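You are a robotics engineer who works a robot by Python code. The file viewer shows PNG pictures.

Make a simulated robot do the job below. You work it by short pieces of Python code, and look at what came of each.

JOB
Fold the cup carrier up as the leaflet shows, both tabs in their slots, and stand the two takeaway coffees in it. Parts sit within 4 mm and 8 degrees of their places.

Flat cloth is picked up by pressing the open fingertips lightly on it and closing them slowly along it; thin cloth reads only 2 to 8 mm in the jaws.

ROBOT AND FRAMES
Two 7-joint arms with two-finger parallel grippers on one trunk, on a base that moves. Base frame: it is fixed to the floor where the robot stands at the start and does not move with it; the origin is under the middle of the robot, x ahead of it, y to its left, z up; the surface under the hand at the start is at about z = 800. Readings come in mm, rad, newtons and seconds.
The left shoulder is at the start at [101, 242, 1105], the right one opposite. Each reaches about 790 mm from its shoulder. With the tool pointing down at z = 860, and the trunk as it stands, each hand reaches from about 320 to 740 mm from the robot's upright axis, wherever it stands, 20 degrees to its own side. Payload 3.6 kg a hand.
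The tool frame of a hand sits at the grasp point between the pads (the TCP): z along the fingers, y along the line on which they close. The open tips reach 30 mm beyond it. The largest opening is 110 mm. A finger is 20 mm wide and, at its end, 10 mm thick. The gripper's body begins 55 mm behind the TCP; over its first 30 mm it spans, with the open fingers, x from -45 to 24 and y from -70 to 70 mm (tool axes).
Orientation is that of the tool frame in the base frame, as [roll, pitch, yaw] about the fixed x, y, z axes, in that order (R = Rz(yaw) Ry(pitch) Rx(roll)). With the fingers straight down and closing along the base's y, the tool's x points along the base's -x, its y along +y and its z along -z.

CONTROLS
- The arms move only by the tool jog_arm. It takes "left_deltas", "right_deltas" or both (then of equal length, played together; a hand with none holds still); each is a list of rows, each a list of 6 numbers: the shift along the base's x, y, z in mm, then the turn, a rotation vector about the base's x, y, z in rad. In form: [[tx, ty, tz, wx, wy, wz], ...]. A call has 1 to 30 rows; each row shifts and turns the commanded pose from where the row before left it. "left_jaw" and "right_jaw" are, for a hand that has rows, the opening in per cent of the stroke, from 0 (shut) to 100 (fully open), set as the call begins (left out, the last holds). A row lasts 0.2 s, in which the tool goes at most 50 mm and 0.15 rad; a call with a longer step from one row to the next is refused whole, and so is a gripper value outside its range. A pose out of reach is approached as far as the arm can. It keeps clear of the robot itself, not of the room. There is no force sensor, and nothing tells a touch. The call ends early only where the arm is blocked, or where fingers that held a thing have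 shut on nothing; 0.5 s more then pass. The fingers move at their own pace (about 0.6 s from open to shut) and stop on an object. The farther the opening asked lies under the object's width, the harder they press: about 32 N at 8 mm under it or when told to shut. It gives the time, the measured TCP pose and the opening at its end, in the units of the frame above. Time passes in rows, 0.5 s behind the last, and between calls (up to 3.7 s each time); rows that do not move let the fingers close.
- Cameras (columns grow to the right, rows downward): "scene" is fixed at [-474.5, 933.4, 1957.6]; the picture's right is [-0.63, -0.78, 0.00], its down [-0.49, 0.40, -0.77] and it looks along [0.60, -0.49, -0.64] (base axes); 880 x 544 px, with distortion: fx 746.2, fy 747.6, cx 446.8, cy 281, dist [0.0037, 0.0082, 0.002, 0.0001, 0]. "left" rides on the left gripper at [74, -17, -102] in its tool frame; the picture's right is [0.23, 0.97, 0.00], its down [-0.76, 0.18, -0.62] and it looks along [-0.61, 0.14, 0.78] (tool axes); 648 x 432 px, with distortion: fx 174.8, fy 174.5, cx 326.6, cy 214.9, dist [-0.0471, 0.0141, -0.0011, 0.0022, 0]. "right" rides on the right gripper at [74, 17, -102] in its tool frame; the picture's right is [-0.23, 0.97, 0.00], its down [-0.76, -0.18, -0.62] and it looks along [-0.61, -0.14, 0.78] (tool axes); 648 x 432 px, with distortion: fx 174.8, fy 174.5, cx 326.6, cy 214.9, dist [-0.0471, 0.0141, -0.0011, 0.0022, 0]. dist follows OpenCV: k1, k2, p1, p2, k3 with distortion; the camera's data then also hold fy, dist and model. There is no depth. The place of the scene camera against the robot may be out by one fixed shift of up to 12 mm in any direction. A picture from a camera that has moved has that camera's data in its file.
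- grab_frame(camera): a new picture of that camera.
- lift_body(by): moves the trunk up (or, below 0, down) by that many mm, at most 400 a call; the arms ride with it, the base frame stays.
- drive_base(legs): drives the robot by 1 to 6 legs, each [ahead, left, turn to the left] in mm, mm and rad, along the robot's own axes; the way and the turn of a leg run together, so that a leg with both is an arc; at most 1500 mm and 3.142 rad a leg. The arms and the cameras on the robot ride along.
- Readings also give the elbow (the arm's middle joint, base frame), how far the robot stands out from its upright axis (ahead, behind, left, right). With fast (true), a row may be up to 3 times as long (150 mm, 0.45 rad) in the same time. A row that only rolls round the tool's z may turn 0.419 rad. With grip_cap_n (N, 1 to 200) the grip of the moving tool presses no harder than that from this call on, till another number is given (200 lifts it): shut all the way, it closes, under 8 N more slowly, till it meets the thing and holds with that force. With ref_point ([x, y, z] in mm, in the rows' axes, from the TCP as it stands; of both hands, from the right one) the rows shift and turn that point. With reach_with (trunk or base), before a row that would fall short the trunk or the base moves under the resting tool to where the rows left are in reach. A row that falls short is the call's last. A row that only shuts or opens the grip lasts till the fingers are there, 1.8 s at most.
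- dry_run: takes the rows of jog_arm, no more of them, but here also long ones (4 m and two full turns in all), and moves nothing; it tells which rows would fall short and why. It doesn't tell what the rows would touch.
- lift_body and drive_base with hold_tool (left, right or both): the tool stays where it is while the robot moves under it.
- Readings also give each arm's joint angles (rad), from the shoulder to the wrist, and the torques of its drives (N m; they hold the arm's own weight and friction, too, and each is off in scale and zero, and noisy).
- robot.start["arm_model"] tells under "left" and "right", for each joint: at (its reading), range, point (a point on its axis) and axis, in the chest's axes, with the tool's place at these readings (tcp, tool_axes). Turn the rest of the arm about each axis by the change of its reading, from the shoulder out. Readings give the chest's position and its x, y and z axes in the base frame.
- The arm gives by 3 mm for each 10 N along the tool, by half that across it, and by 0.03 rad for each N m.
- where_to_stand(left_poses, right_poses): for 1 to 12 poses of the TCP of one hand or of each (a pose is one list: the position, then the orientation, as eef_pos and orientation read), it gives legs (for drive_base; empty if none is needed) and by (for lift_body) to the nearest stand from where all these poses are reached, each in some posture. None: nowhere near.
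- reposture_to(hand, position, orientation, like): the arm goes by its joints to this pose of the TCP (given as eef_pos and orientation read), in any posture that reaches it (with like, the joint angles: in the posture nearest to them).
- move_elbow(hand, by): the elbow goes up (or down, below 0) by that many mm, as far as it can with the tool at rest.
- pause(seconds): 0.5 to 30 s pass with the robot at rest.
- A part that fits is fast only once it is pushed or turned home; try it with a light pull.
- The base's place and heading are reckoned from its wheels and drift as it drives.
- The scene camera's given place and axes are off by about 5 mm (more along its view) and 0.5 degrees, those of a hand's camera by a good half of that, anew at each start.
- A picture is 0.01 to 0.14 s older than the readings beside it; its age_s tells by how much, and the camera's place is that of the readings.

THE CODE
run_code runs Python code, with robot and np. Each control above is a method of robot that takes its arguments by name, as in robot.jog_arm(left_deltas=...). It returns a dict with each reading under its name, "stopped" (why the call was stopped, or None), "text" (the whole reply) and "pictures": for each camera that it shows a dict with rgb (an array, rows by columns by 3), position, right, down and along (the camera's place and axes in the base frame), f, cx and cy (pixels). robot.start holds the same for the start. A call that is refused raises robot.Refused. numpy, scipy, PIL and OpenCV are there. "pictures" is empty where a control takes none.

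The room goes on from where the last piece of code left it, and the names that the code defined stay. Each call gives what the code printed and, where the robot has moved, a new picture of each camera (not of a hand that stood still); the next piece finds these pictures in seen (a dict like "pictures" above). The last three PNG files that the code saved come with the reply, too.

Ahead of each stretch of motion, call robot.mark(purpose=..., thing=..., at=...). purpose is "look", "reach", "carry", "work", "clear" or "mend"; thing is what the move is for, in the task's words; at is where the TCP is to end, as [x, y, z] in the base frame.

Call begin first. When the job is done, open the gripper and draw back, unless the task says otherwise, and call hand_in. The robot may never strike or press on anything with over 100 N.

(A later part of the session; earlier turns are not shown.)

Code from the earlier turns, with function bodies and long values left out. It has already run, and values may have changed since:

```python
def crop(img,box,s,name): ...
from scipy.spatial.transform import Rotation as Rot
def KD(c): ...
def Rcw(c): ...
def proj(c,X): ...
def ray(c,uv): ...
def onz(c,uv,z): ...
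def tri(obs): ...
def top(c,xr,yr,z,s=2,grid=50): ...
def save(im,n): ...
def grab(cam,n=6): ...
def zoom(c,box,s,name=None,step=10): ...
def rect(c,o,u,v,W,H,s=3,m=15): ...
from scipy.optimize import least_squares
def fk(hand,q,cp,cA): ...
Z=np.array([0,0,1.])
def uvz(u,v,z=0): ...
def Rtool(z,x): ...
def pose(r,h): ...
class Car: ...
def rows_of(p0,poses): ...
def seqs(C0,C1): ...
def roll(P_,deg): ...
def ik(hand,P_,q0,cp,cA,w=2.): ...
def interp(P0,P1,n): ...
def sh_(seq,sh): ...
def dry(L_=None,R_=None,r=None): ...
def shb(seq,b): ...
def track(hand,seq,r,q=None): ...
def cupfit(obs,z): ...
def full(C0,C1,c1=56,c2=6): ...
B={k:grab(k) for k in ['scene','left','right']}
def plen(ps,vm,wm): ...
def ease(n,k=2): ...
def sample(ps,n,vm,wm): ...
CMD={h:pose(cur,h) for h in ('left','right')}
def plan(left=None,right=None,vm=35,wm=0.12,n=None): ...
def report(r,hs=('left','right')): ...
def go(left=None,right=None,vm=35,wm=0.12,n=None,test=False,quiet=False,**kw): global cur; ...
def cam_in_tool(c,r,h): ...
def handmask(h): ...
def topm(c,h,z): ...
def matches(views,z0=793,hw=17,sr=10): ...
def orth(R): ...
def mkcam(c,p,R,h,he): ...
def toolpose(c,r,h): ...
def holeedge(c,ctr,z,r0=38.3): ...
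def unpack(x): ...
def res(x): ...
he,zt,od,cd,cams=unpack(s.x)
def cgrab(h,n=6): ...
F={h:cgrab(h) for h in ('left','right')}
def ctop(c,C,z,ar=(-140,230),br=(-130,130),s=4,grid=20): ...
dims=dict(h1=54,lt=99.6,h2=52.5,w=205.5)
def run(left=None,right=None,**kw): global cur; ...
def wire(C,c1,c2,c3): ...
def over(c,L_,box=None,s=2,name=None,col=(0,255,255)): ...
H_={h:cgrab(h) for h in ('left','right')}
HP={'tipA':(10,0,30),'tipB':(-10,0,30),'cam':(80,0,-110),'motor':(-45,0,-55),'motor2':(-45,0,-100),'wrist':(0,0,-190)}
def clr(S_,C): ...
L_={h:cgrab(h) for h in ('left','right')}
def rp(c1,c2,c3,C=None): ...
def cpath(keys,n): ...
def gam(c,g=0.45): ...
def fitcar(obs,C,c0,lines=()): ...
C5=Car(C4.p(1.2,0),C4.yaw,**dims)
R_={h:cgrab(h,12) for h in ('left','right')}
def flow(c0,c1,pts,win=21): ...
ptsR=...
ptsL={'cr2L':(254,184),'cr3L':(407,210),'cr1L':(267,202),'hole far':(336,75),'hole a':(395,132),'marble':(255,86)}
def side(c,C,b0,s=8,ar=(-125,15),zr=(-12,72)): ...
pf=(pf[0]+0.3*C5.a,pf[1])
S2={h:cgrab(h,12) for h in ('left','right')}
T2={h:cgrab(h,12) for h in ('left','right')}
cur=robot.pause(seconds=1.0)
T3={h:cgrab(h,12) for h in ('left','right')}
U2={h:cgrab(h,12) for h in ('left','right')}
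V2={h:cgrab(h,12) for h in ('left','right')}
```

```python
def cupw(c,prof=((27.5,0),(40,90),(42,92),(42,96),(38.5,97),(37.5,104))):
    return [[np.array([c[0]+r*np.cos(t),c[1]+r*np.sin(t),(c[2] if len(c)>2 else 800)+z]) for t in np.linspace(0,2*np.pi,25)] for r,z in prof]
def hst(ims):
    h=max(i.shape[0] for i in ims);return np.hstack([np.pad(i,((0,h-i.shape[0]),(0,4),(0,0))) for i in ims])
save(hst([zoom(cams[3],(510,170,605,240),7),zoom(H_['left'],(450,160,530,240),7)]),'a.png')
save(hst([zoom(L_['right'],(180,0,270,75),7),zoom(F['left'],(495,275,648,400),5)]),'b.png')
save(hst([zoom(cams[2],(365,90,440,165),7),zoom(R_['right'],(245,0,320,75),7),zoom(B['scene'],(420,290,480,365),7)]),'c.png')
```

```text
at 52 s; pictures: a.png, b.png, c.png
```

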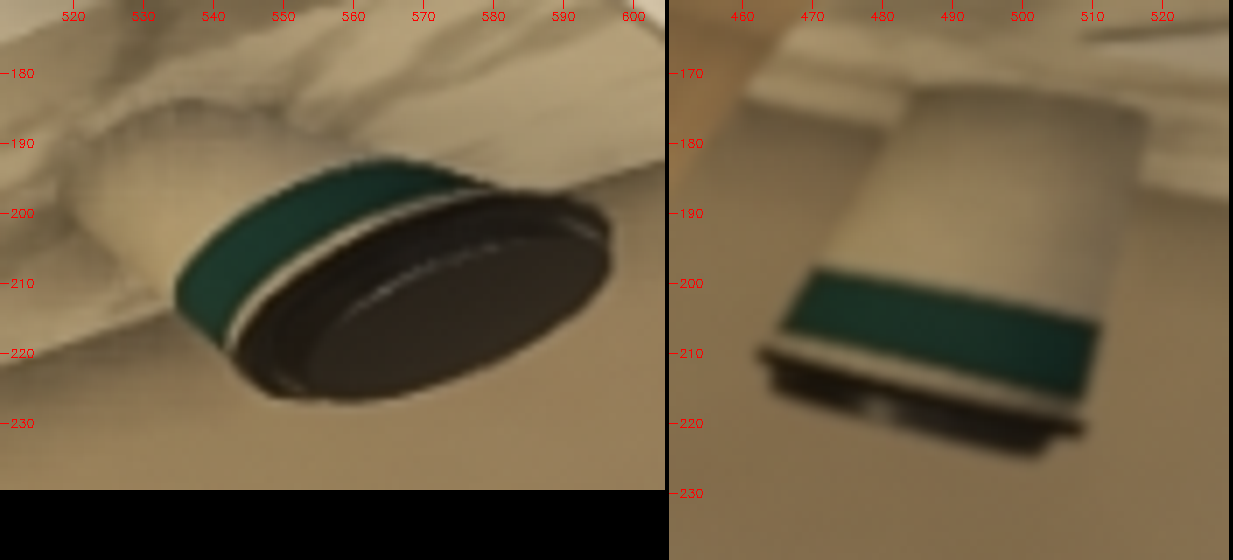

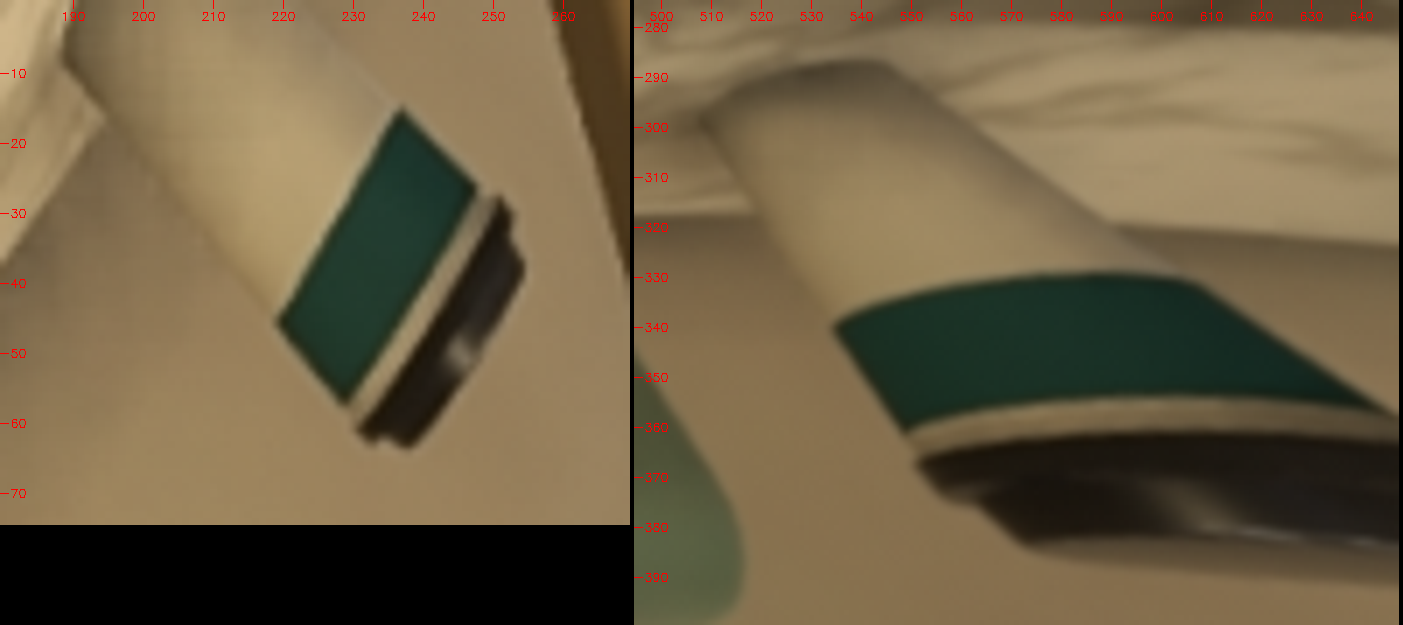

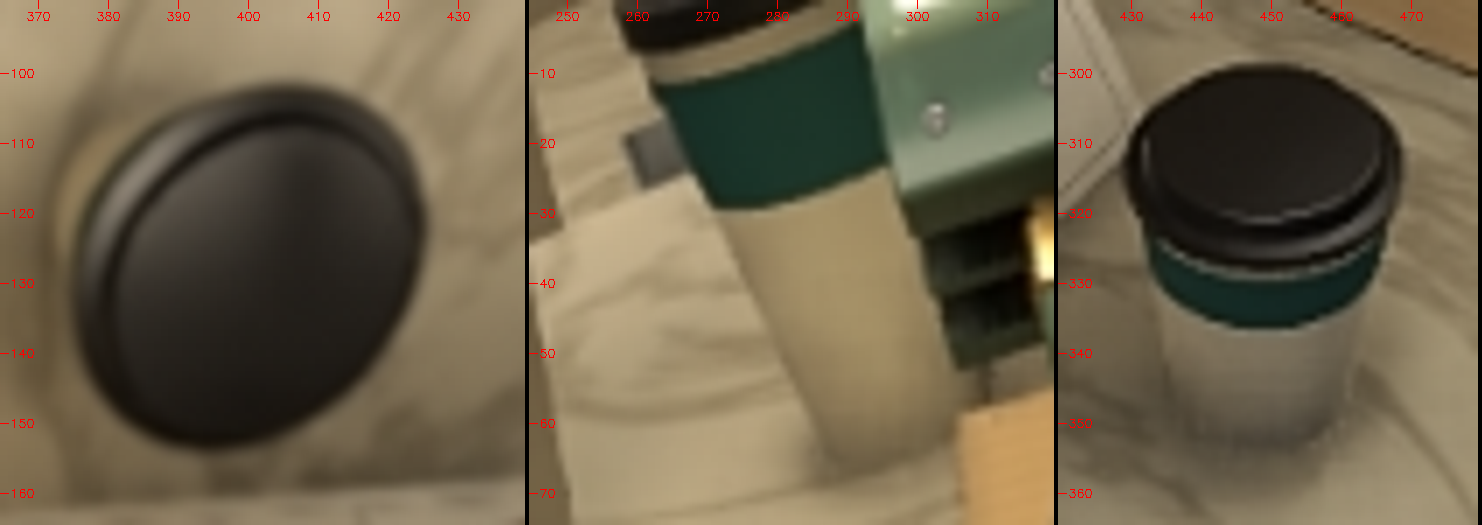

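```python
def pz(pts,x0,y0,s,off=0): return [(x0+(x-off)/s-.5,y0+y/s-.5) for x,y in pts]
# rings: 0 bottom,1 band low,2 band top,3 rim low,4 lid top
CO=[]
def add(c,k,ring,pts): CO.extend((c,k,ring,p) for p in pts)
add(cams[3],1,1,pz([(176,292),(230,225),(300,180),(385,158)],510,170,7));add(cams[3],1,2,pz([(226,345),(280,268),(360,218),(450,190)],510,170,7));add(cams[3],1,4,pz([(350,403),(450,383),(540,335),(612,265),(450,256)],510,170,7))
add(H_['left'],1,1,pz([(815,266),(950,289),(1101,325)],450,160,7,669));add(H_['left'],1,2,pz([(778,329),(930,368),(1082,403)],450,160,7,669));add(H_['left'],1,3,pz([(756,346),(920,386),(1087,426)],450,160,7,669));add(H_['left'],1,4,pz([(768,386),(900,427),(1042,458)],450,160,7,669));add(H_['left'],1,0,pz([(915,92),(1030,86),(1147,113)],450,160,7,669))
add(L_['right'],1,1,pz([(401,106),(335,213),(276,322)],180,0,7));add(L_['right'],1,2,pz([(478,187),(412,297),(346,407)],180,0,7));add(L_['right'],1,3,pz([(499,194),(428,312),(355,430)],180,0,7));add(L_['right'],1,4,pz([(526,265),(472,365),(410,451)],180,0,7));add(L_['right'],1,0,pz([(60,57)],180,0,7))
add(F['left'],1,1,pz([(833,327),(950,287),(1100,272),(1195,282)],495,275,5,634));add(F['left'],1,2,pz([(906,432),(1000,408),(1180,396),(1330,405)],495,275,5,634));add(F['left'],1,3,pz([(916,462),(1000,444),(1200,431)],495,275,5,634));add(F['left'],1,0,pz([(701,120),(780,74),(870,60)],495,275,5,634))
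add(cams[2],0,3,pz([(73,300),(100,190),(190,107),(290,82),(390,125)],365,90,7));add(cams[2],0,4,pz([(120,300),(180,175),(300,124),(410,295),(330,405),(220,452)],365,90,7))
add(R_['right'],0,1,pz([(711,206),(760,208),(820,192),(885,165)],245,0,7,529));add(R_['right'],0,2,pz([(656,84),(730,74),(800,50),(860,24)],245,0,7,529));add(R_['right'],0,3,pz([(632,50),(700,44),(770,20)],245,0,7,529))
add(cams[1],0,3,[(481,113),(492,88),(514,70)]);add(cams[1],0,4,[(546,96),(525,120),(551,75)])
add(cams[0],0,3,[(298.6,162),(321,139),(305,146)]);add(cams[0],0,4,[(321,183.7)])
tt=np.linspace(0,2*np.pi,720)
def fc(x):
    o=[];cache={}
    for c,k,ring,uv in CO:
        key=(id(c),k,ring)
        if key not in cache:
            r=x[4+ring];z=0 if ring==0 else x[8+ring]
            cache[key]=proj(c,np.c_[x[2*k]+r*np.cos(tt),x[2*k+1]+r*np.sin(tt),np.full(720,800+z)])
        q=cache[key];a,b=q[:-1],q[1:];d=b-a;t=np.clip(((uv-a)*d).sum(1)/np.maximum((d*d).sum(1),1e-9),0,1);o.append(np.linalg.norm(a+t[:,None]*d-uv,axis=1).min())
    return np.array(o)
s2=least_squares(fc,[415,195,778,290,28,37,40,42,37,65,88,93,106],loss='soft_l1',diff_step=1e-4);print(s2.x,s2.fun.round(1))
cupx=s2.x;cup1=cupx[:2];cup2=cupx[2:4];prof=list(zip(cupx[4:9],[0]+list(cupx[9:])))
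print('leaf TR',tri([(cams[1],(525.3,272.8)),(L_['right'],(329.5,94))]),'BR',tri([(cams[1],(439.5,158)),(cams[0],(295,186))]))
save(hst([over(F['left'],cupw(cup2,prof),(495,275,648,400),5),over(cams[1],cupw(cup1,prof),(445,50,565,140),5)]),'a.png')
```

```text
[415.818 196.443 776.173 290.646  27.112  37.979  40.644  42.404  35.05   60.555  82.86   88.552 103.29 ] [2.2 1.2 0.2 0.  2.4 1.  0.3 0.1 0.7 0.1 0.4 0.9 0.3 0.1 0.3 0.2 0.1 0.6 0.8 0.7 0.6 0.9 0.5 0.3 0.1 1.3 0.7 0.3 2.  1.2 1.6 2.1 1.5 2.1 1.6 0.8 1.5 1.3 1.3
 1.2 1.8 0.4 1.  1.  0.1 0.5 0.9 1.1 0.6 1.1 0.8 1.2 0.3 0.5 0.2 0.8 0.5 0.1 0.3 0.1 0.9 0.3 0.4 0.  0.4 1.2 0.1 0.4 0.4 0.5 0.1 0.  0.  0.2 0.1 0.  0.1 1.3
 0.1 0.5 1.7 0.7 0.3 0.3 1.  0.2 0.8]
leaf TR (array([ 654.746,  184.045, 1050.064]), [array([-1.3,  9.5]), array([ 0.5, -8.2])]) BR (array([525.323, 149.163, 807.667]), [array([-0.1, -0.2]), array([-0. ,  0.2])])
at 52 s; pictures: a.png
```

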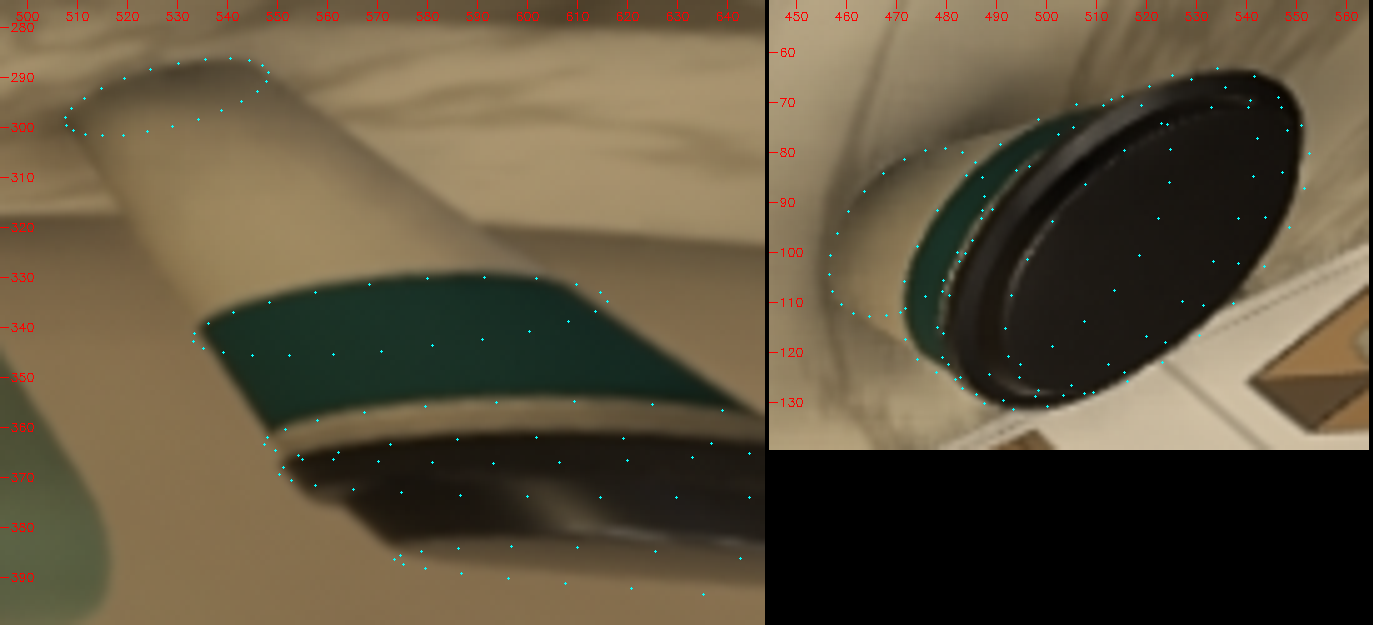

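```python
pl0,Rl0=CMD['left'];pr0,Rr0=CMD['right']
wl=[(pl0+[0,0,8]-3*Rl0[:,2],Rl0),(pl0+[0,0,9]-50*Rl0[:,2],Rl0),(pl0+[0,0,22]-70*Rl0[:,2],Rl0)]
wr=[(pr0-18*C5.b+5*Z,Rr0),(pr0-48*C5.b+16*Z,Rr0),(pr0-62*C5.b+25*Z,Rr0)]
robot.mark(purpose="clear",thing="cup carrier",at=list(wl[-1][0]))
go(wl,wr,vm=14)
W2_={h:cgrab(h,12) for h in ('left','right')}
Rv=Rtool(-Z,-C5.b)
robot.mark(purpose="reach",thing="near takeaway coffee",at=[cup1[0],cup1[1],902])
wl=[(np.array([484,100,958.]),Rtool(-Z-0.5*C5.b,-C5.b)),(np.r_[cup1,965],Rv)]
S_=plan(wl,None,vm=25)['left']
print(min(np.hypot(max(0,np.linalg.norm(X[:2]-cup1)-43),max(0,X[2]-904)) for p,R in S_ for X in [p+R@np.array(v) for v in list(HP.values())+[(x,y,30) for x in (-10,10) for y in (-65,-55,55,65)]]))
go(wl,None,vm=25,left_jaw=100)
X_={h:cgrab(h,8) for h in ('left','right')}
over(X_['left'],cupw(cup1,prof),(200,100,460,280),4,name='a.png');zoom(X_['right'],(270,50,470,220),6,'b.png')
save(side(X_['right'],C5,-104.6),'c.png')
```

```text
left pos [507.6  53.6 895.5] err [-1.3 -3.5  0.2] [-0.005  0.004 -0.008] w 38.1 
   q [1.791, 1.239, -1.862, 2.19, -1.3, 0.782, -1.115] tau [8.63, -0.48, 6.24, 1.04, 0.38, -0.29, -0.06] elb [315.7, 413.4, 1095.0]
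right pos [ 484.2 -267.2  856.3] err [ 1.1 -1.8  0.7] [ 0.009  0.003 -0.007] w 14.1 
   q [0.834, 1.148, -1.04, 2.046, -1.122, 0.939, -1.669] tau [7.64, 6.34, 6.37, 3.04, 0.6, 0.0, -0.15] elb [287.2, -633.3, 989.6]
stopped None t 54.2 chest [170.1, -117.3, 1109.7] [86.8, -116.4, -0.004]
29.38488380075306
left pos [415.4 193.5 966.2] err [-0.4 -2.9  1.2] [-0.002  0.005  0.002] w 110.1 
   q [2.339, 1.454, -1.906, 2.51, -2.033, 2.012, -1.105] tau [5.49, -5.11, 4.94, -1.2, 0.06, 0.08, -0.02] elb [249.8, 432.2, 1133.2]
stopped None t 56.7 chest [170.3, -119.0, 1110.1] [86.8, -116.4, -0.004]
at 57 s; pictures: scene, right, left, a.png, b.png, c.png
```

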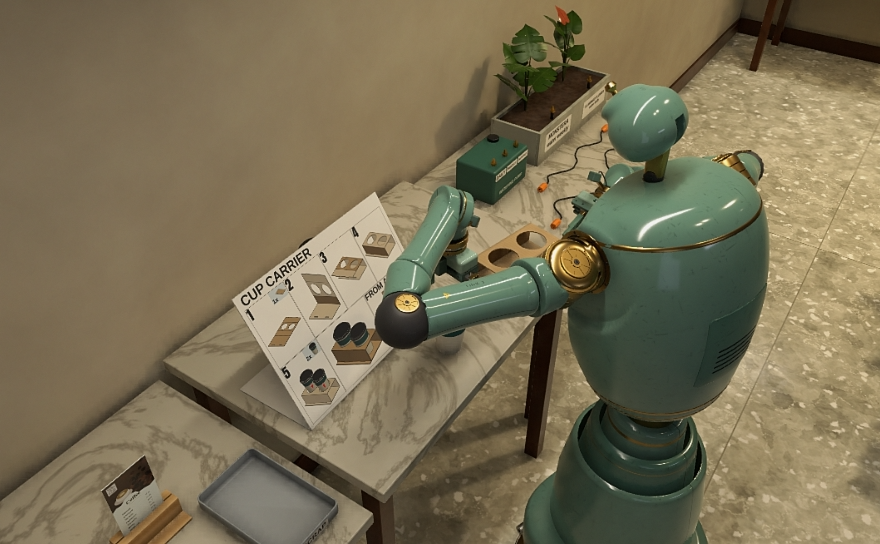

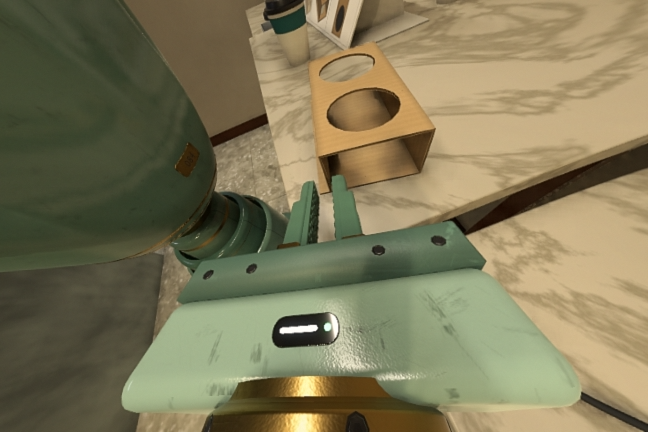

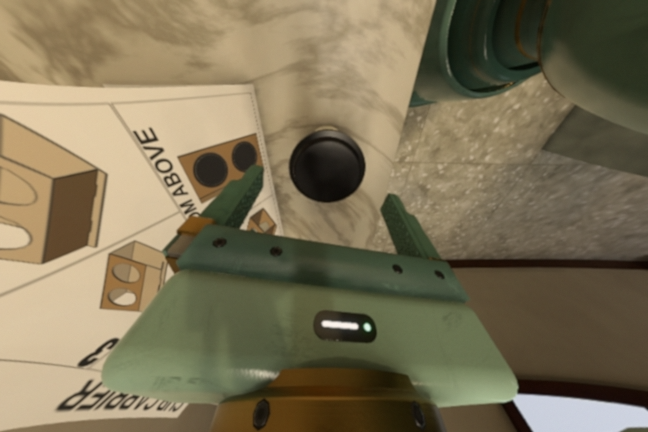

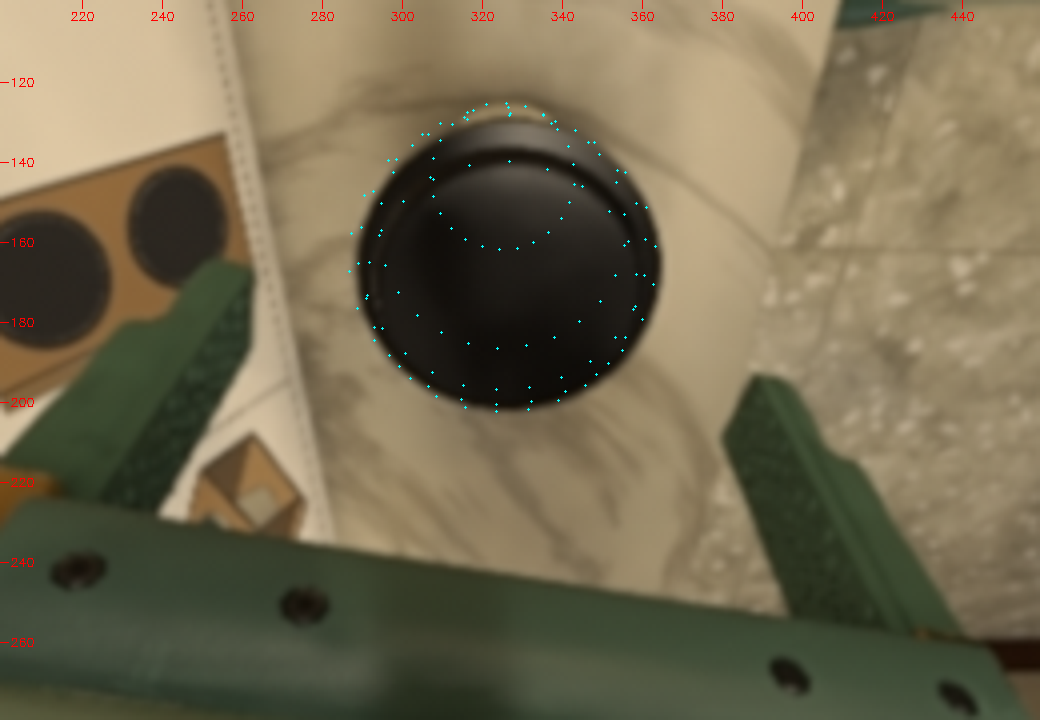

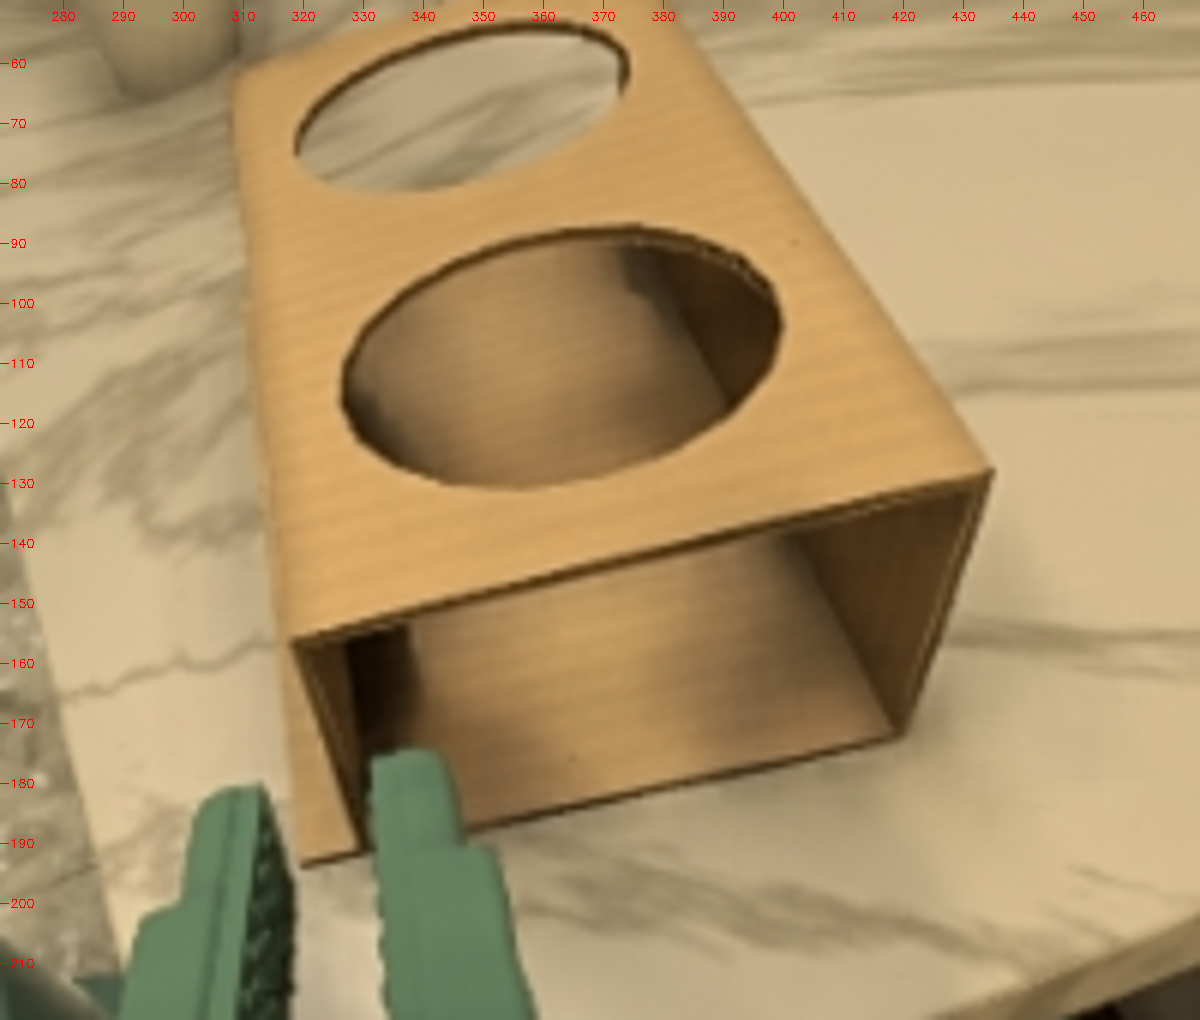

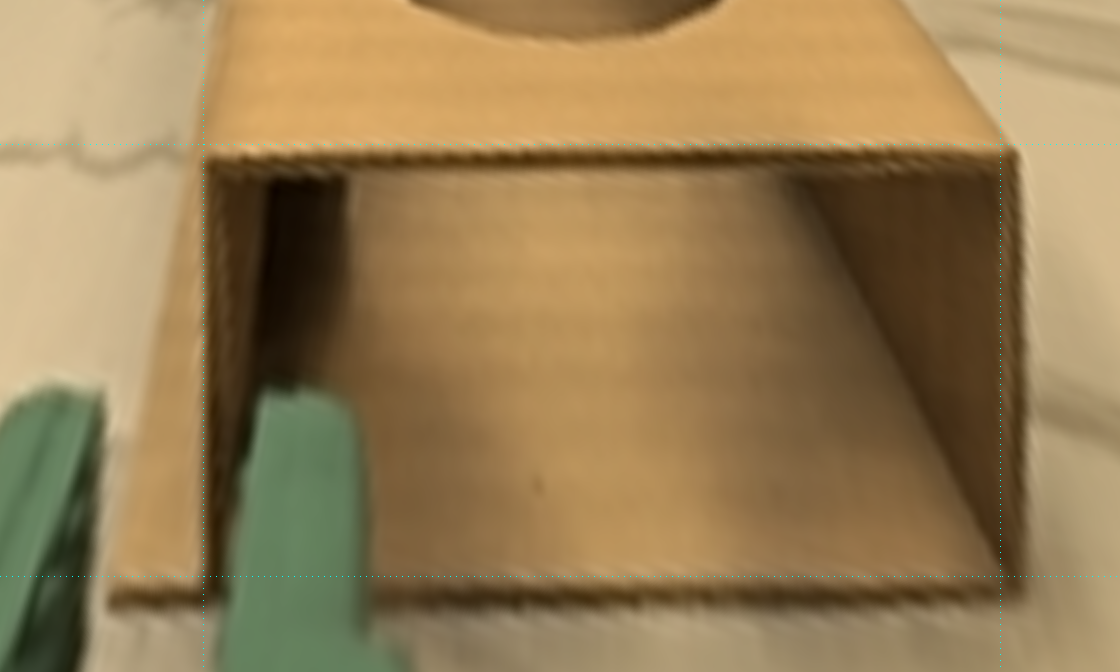

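```python
CMD['left']=(CMD['left'][0]+[-0.7,-2.8,0.7],Rot.from_rotvec([-0.002,0.004,0]).as_matrix()@CMD['left'][1])
pc1=np.array([414.6,196.6,902.])
go([(pc1,Rv)],vm=16)
run([CMD['left']],None,left_jaw=0,grip_cap_n=15)
Y_={h:cgrab(h,8) for h in ('left','right')}
over(Y_['left'],cupw(pc1[:2],prof),(200,100,460,300),4,name='a.png')
save(ctop(Y_['right'],C5,857,ar=(-130,30),s=5,grid=10),'b.png')
print(Y_['left']['tool'][0])
```

```text
DRY 6 left hand would fall short: row 2, 4 (row 2: joint 4 at its end (1 is at the shoulder); short by 11.0 mm and 0.0 rad; the last pose is in reach with the trunk moved by 50.0 mm; with reach_with the robot looks for a place from which the rows are in reach)
left pos [414.1 194.4 966.5] err [-1.   0.8  0.8] [-0.005  0.005  0.001] w 2.6 
   q [2.323, 1.459, -1.892, 2.51, -2.032, 2.016, -1.11] tau [6.11, -4.36, 5.33, -1.22, 0.09, 0.04, -0.11] elb [249.9, 432.4, 1130.8]
stopped None t 62.2 chest [170.2, -118.9, 1110.1] [86.8, -116.4, -0.004]
[414.613 194.7   966.583]
at 62 s; pictures: scene, left, a.png, b.png
```

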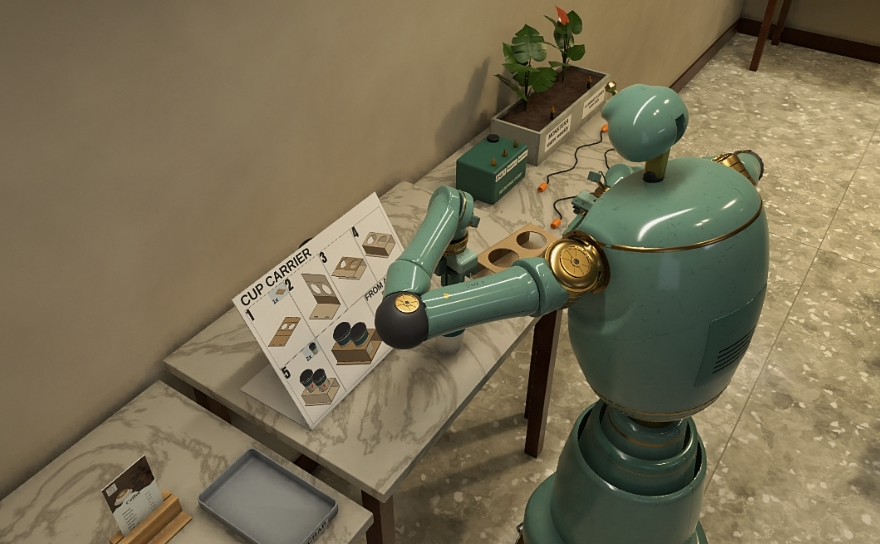

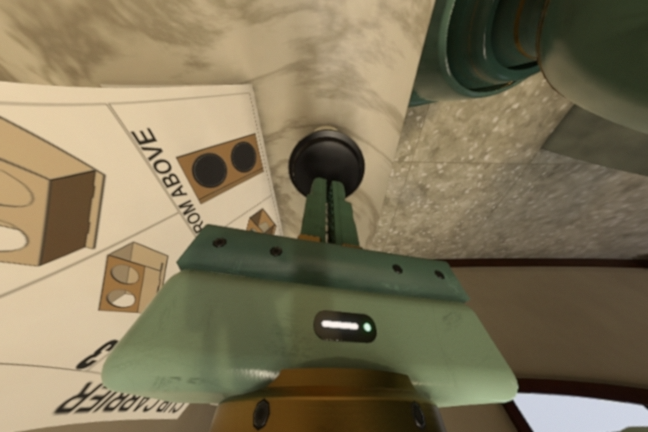

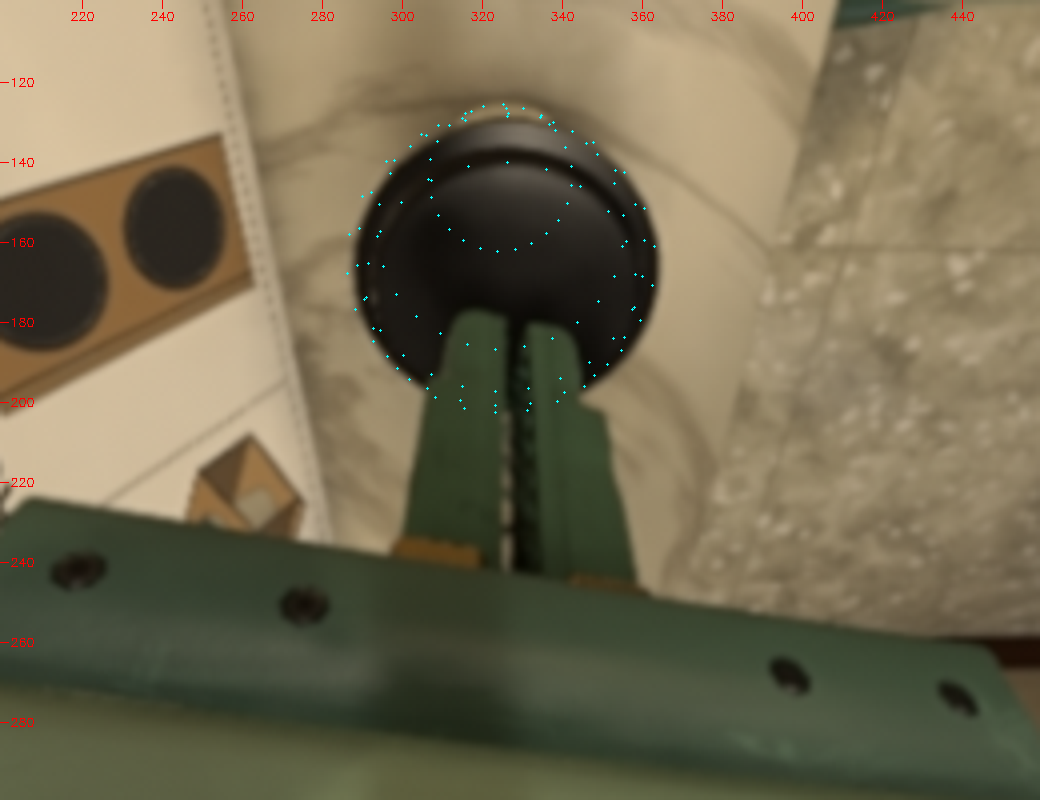

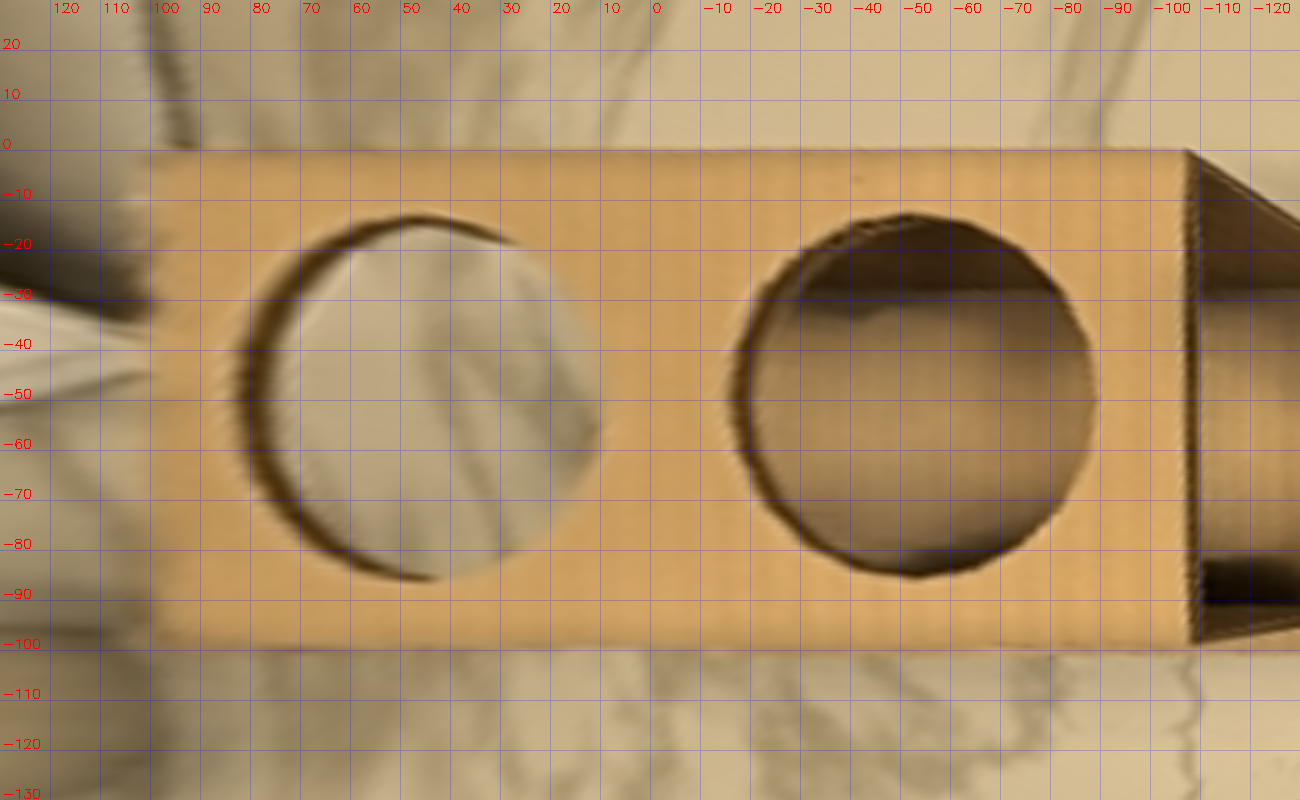

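```python
_go,_run=go,run
def go(*a,**k):
    r=_go(*a,**k)
    if r is None or (not k.get('test') and r['stopped']): raise RuntimeError('move not made or stopped')
    return r
def run(*a,**k):
    r=_run(*a,**k)
    if r is None or r['stopped']: raise RuntimeError('move not made or stopped')
    return r
Rg1=Rtool(-Z*np.cos(np.radians(15))-C5.b*np.sin(np.radians(15)),-C5.b)
def gp(xy,zb,R,k=12): return (np.r_[xy[:2],zb+90.5]-k*R[:,2],R)
c1xy=np.array([414.3,196.6]);hL=C5.p(-49.5,47.3);hR=C5.p(-49.3,-51.8)
print(dry([gp(c1xy,850,Rg1),gp(c1xy,825,Rg1),gp(c1xy,800,Rg1),gp(c1xy+[10,-10],840,Rg1),gp([470,90],875,Rg1),gp(hL,870,Rg1),gp(hL,803,Rg1)],None,cur))
robot.mark(purpose="mend",thing="near takeaway coffee",at=list(gp(c1xy,850,Rg1)[0]))
go([gp(c1xy,850,Rg1)],wm=0.08,left_jaw=100)
assert cur['left_gripper_width']>107
robot.mark(purpose="reach",thing="near takeaway coffee",at=list(gp(c1xy,800,Rg1)[0]))
go([gp(c1xy,800,Rg1)],vm=16)
run([CMD['left']],None,left_jaw=0,grip_cap_n=15)
Y_={h:cgrab(h,8) for h in ('left','right')}
over(Y_['left'],cupw(c1xy,prof),(200,80,460,280),4,name='a.png')
print(Y_['left']['tool'][0])
```

```text
every row is in reach
left pos [412.8 201.1 951.3] err [-1.3  1.4 -0.8] [ 0.001 -0.001 -0.001] w 110.2 
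   q [2.32, 1.665, -1.932, 2.468, -1.883, 1.815, -1.237] tau [3.81, -5.24, 5.39, -0.73, 0.22, -0.19, -0.05] elb [194.1, 436.0, 1093.8]
stopped None t 63.7 chest [171.1, -118.1, 1108.2] [86.8, -116.4, -0.004]
left pos [414.5 198.1 902. ] err [ 0.4 -1.6 -0.1] [-0.003 -0.005  0.   ] w 110.2 
   q [2.194, 1.684, -2.028, 2.475, -1.963, 1.625, -1.194] tau [4.27, -3.56, 5.57, 0.63, 0.13, -0.01, -0.04] elb [186.0, 432.9, 1087.3]
stopped None t 65.2 chest [171.0, -118.2, 1108.3] [86.7, -116.4, -0.004]
left pos [413.6 200.5 901.3] err [-0.5  0.8 -0.8] [-0.003  0.002 -0.001] w 83.2 
   q [2.192, 1.679, -2.025, 2.47, -1.96, 1.625, -1.194] tau [4.41, -4.44, 5.72, 0.14, 0.28, -0.05, -0.11] elb [190.4, 438.7, 1090.7]
stopped None t 67.0 chest [171.1, -118.1, 1108.3] [86.7, -116.4, -0.004]
[413.763 201.343 902.109]
at 67 s; pictures: scene, left, a.png
```

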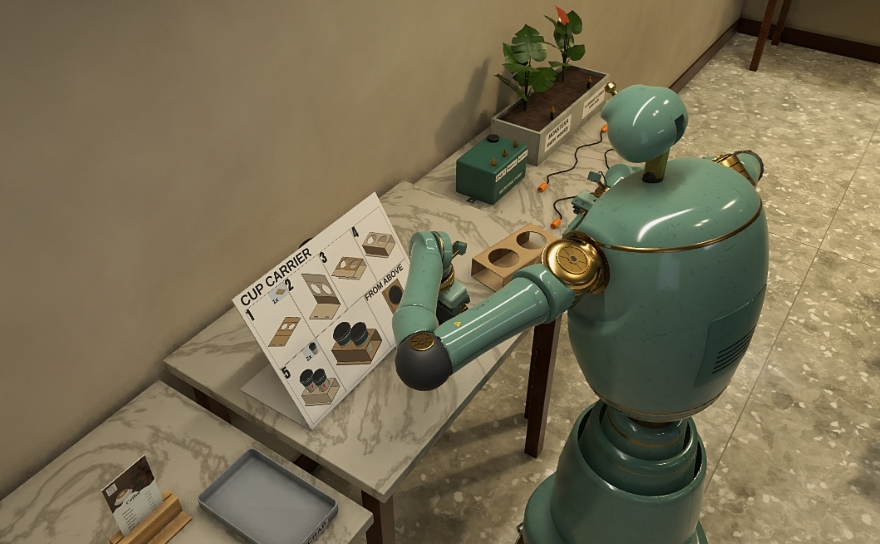

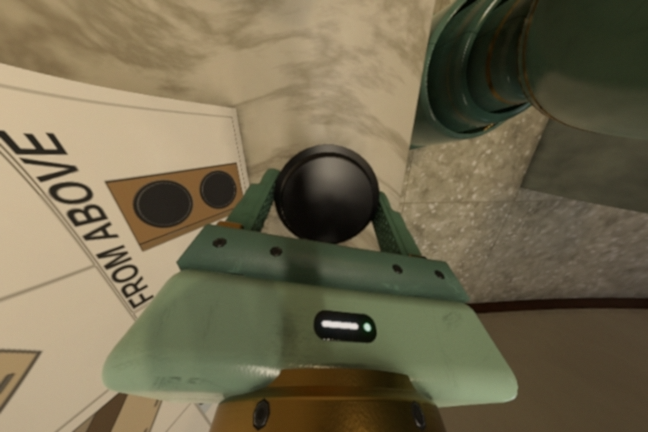

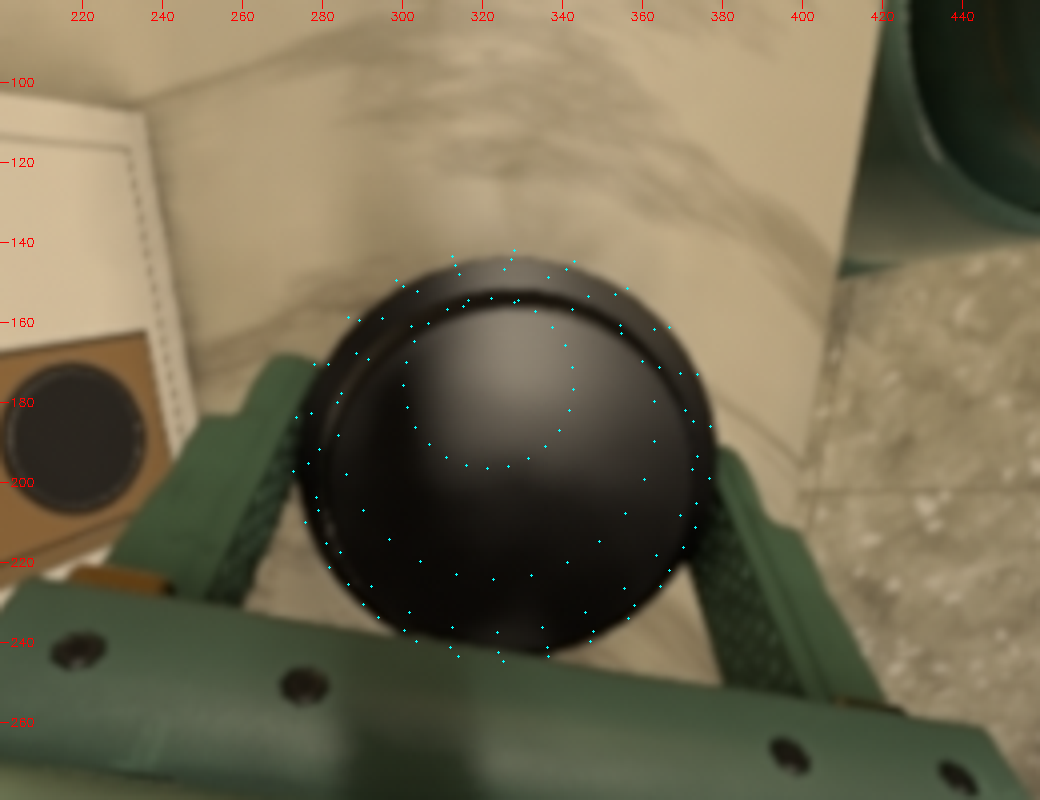

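```python
robot.mark(purpose="carry",thing="near takeaway coffee",at=list(gp(hL,803,Rg1)[0]))
go([gp(c1xy+[4,-4],825,Rg1),gp([445,140],872,Rg1),gp([495,20],885,Rg1),gp(hL,868,Rg1)],vm=24)
Z_={h:cgrab(h,8) for h in ('left','right')}
over(Z_['left'],cupw(np.r_[hL[:2],868],prof)+wire(Car(C5.p(0.3,-2),C5.yaw,**dims),90,90,90),(200,40,460,280),4,name='a.png')
over(Z_['right'],cupw(np.r_[hL[:2],868],prof)+wire(Car(C5.p(0.3,-2),C5.yaw,**dims),90,90,90),(270,0,470,200),5,name='b.png')
print(C5.loc(Z_['left']['tool'][0]),C5.loc(CMD['left'][0]))
```

```text
left pos [516.  -50.8 969.3] err [-0.   1.  -0.8] [-0.003  0.    -0.   ] w 83.2 
   q [2.182, 0.606, -1.833, 2.11, -1.672, 1.318, -0.426] tau [12.79, 0.28, 7.36, -1.59, 0.0, -0.39, -0.05] elb [446.1, 277.8, 1200.4]
stopped None t 70.4 chest [171.4, -118.4, 1108.2] [86.7, -116.4, -0.004]
[-49.758  52.645 167.484] [-49.5    50.406 168.591]
at 70 s; pictures: scene, left, a.png, b.png
```

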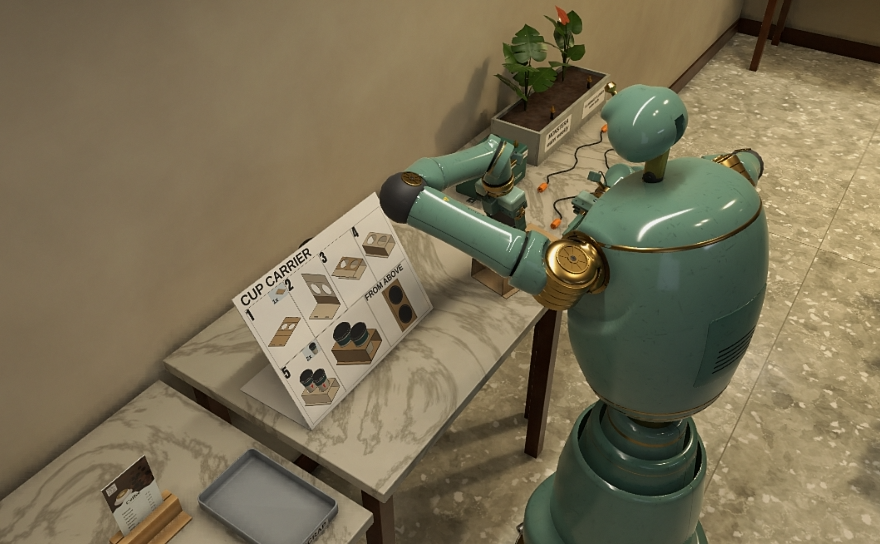

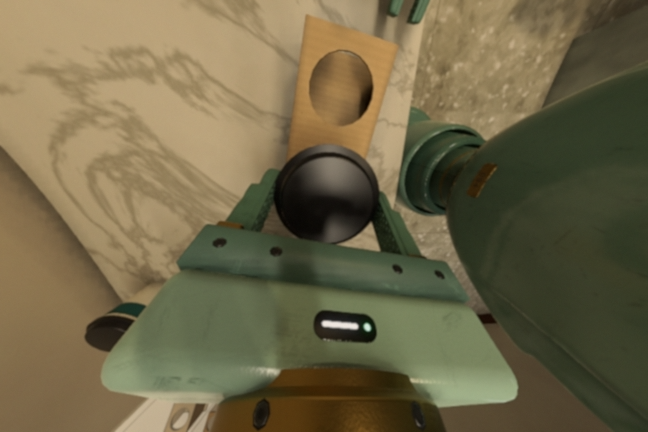

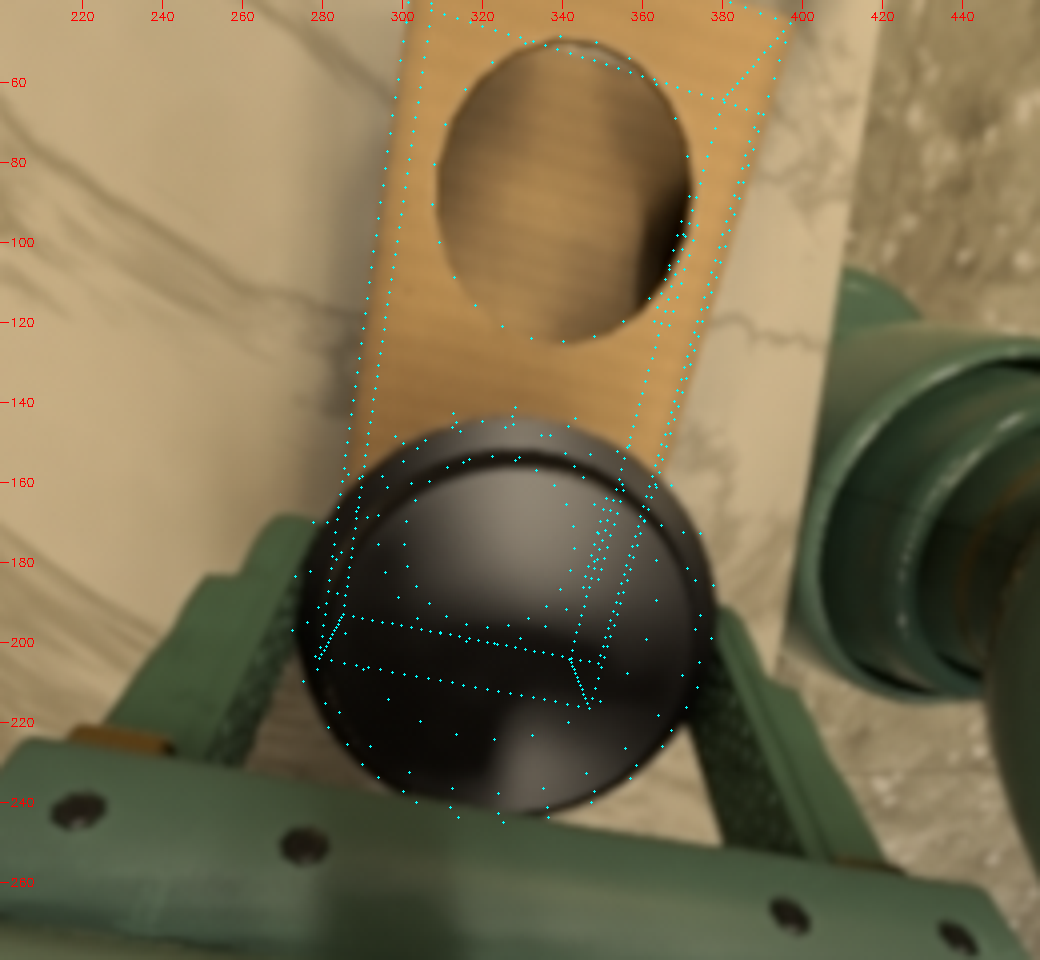

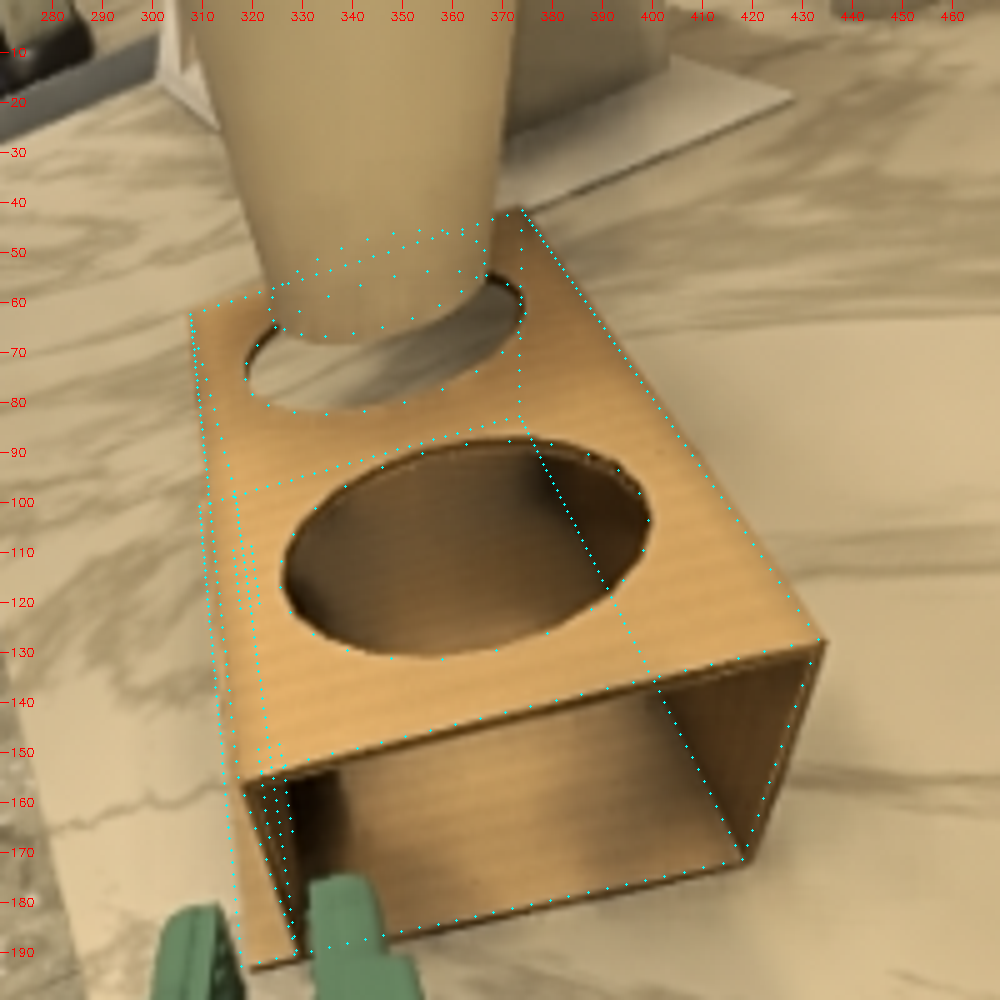

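```python
hL2=hL-0.5*C5.a-0.3*C5.b
go([gp(hL2,850,Rg1),gp(hL2,802.8,Rg1)],vm=9)
A2={h:cgrab(h,8) for h in ('left','right')}
C6=Car(C5.p(0.3,-2),C5.yaw,**dims)
over(A2['left'],cupw(np.r_[hL[:2],803],prof)+wire(C6,90,90,90),(200,20,460,260),4,name='a.png')
over(A2['right'],cupw(np.r_[hL[:2],803],prof)+wire(C6,90,90,90),(270,0,470,200),5,name='b.png')
print(C5.loc(A2['left']['tool'][0]),C5.loc(CMD['left'][0]))
print(flow(Z_['right'],A2['right'],[(434,128),(318,156),(419,172),(321,193)],13),flow(Y_['left'],A2['left'],[(327,153),(285,175),(368,180)],21))
```

```text
left pos [515.2 -49.8 904.8] err [-0.3  2.3 -0.1] [-0.005 -0.001 -0.002] w 83.2 
   q [2.056, 0.588, -1.911, 2.124, -1.822, 1.206, -0.333] tau [12.77, 0.51, 7.09, -0.56, 0.11, -0.3, -0.09] elb [456.2, 275.6, 1165.6]
stopped None t 72.7 chest [171.4, -118.4, 1108.2] [86.8, -116.4, -0.004]
[-50.232  52.525 103.516] [-50.     50.106 103.391]
[[-0.118  0.177]
 [ 0.171  0.039]
 [ 0.06  -0.053]
 [-0.012  0.01 ]] [[  1.099  -0.152]
 [ 25.925 -24.879]
 [  0.098  -0.95 ]]
at 73 s; pictures: scene, left, a.png, b.png
```

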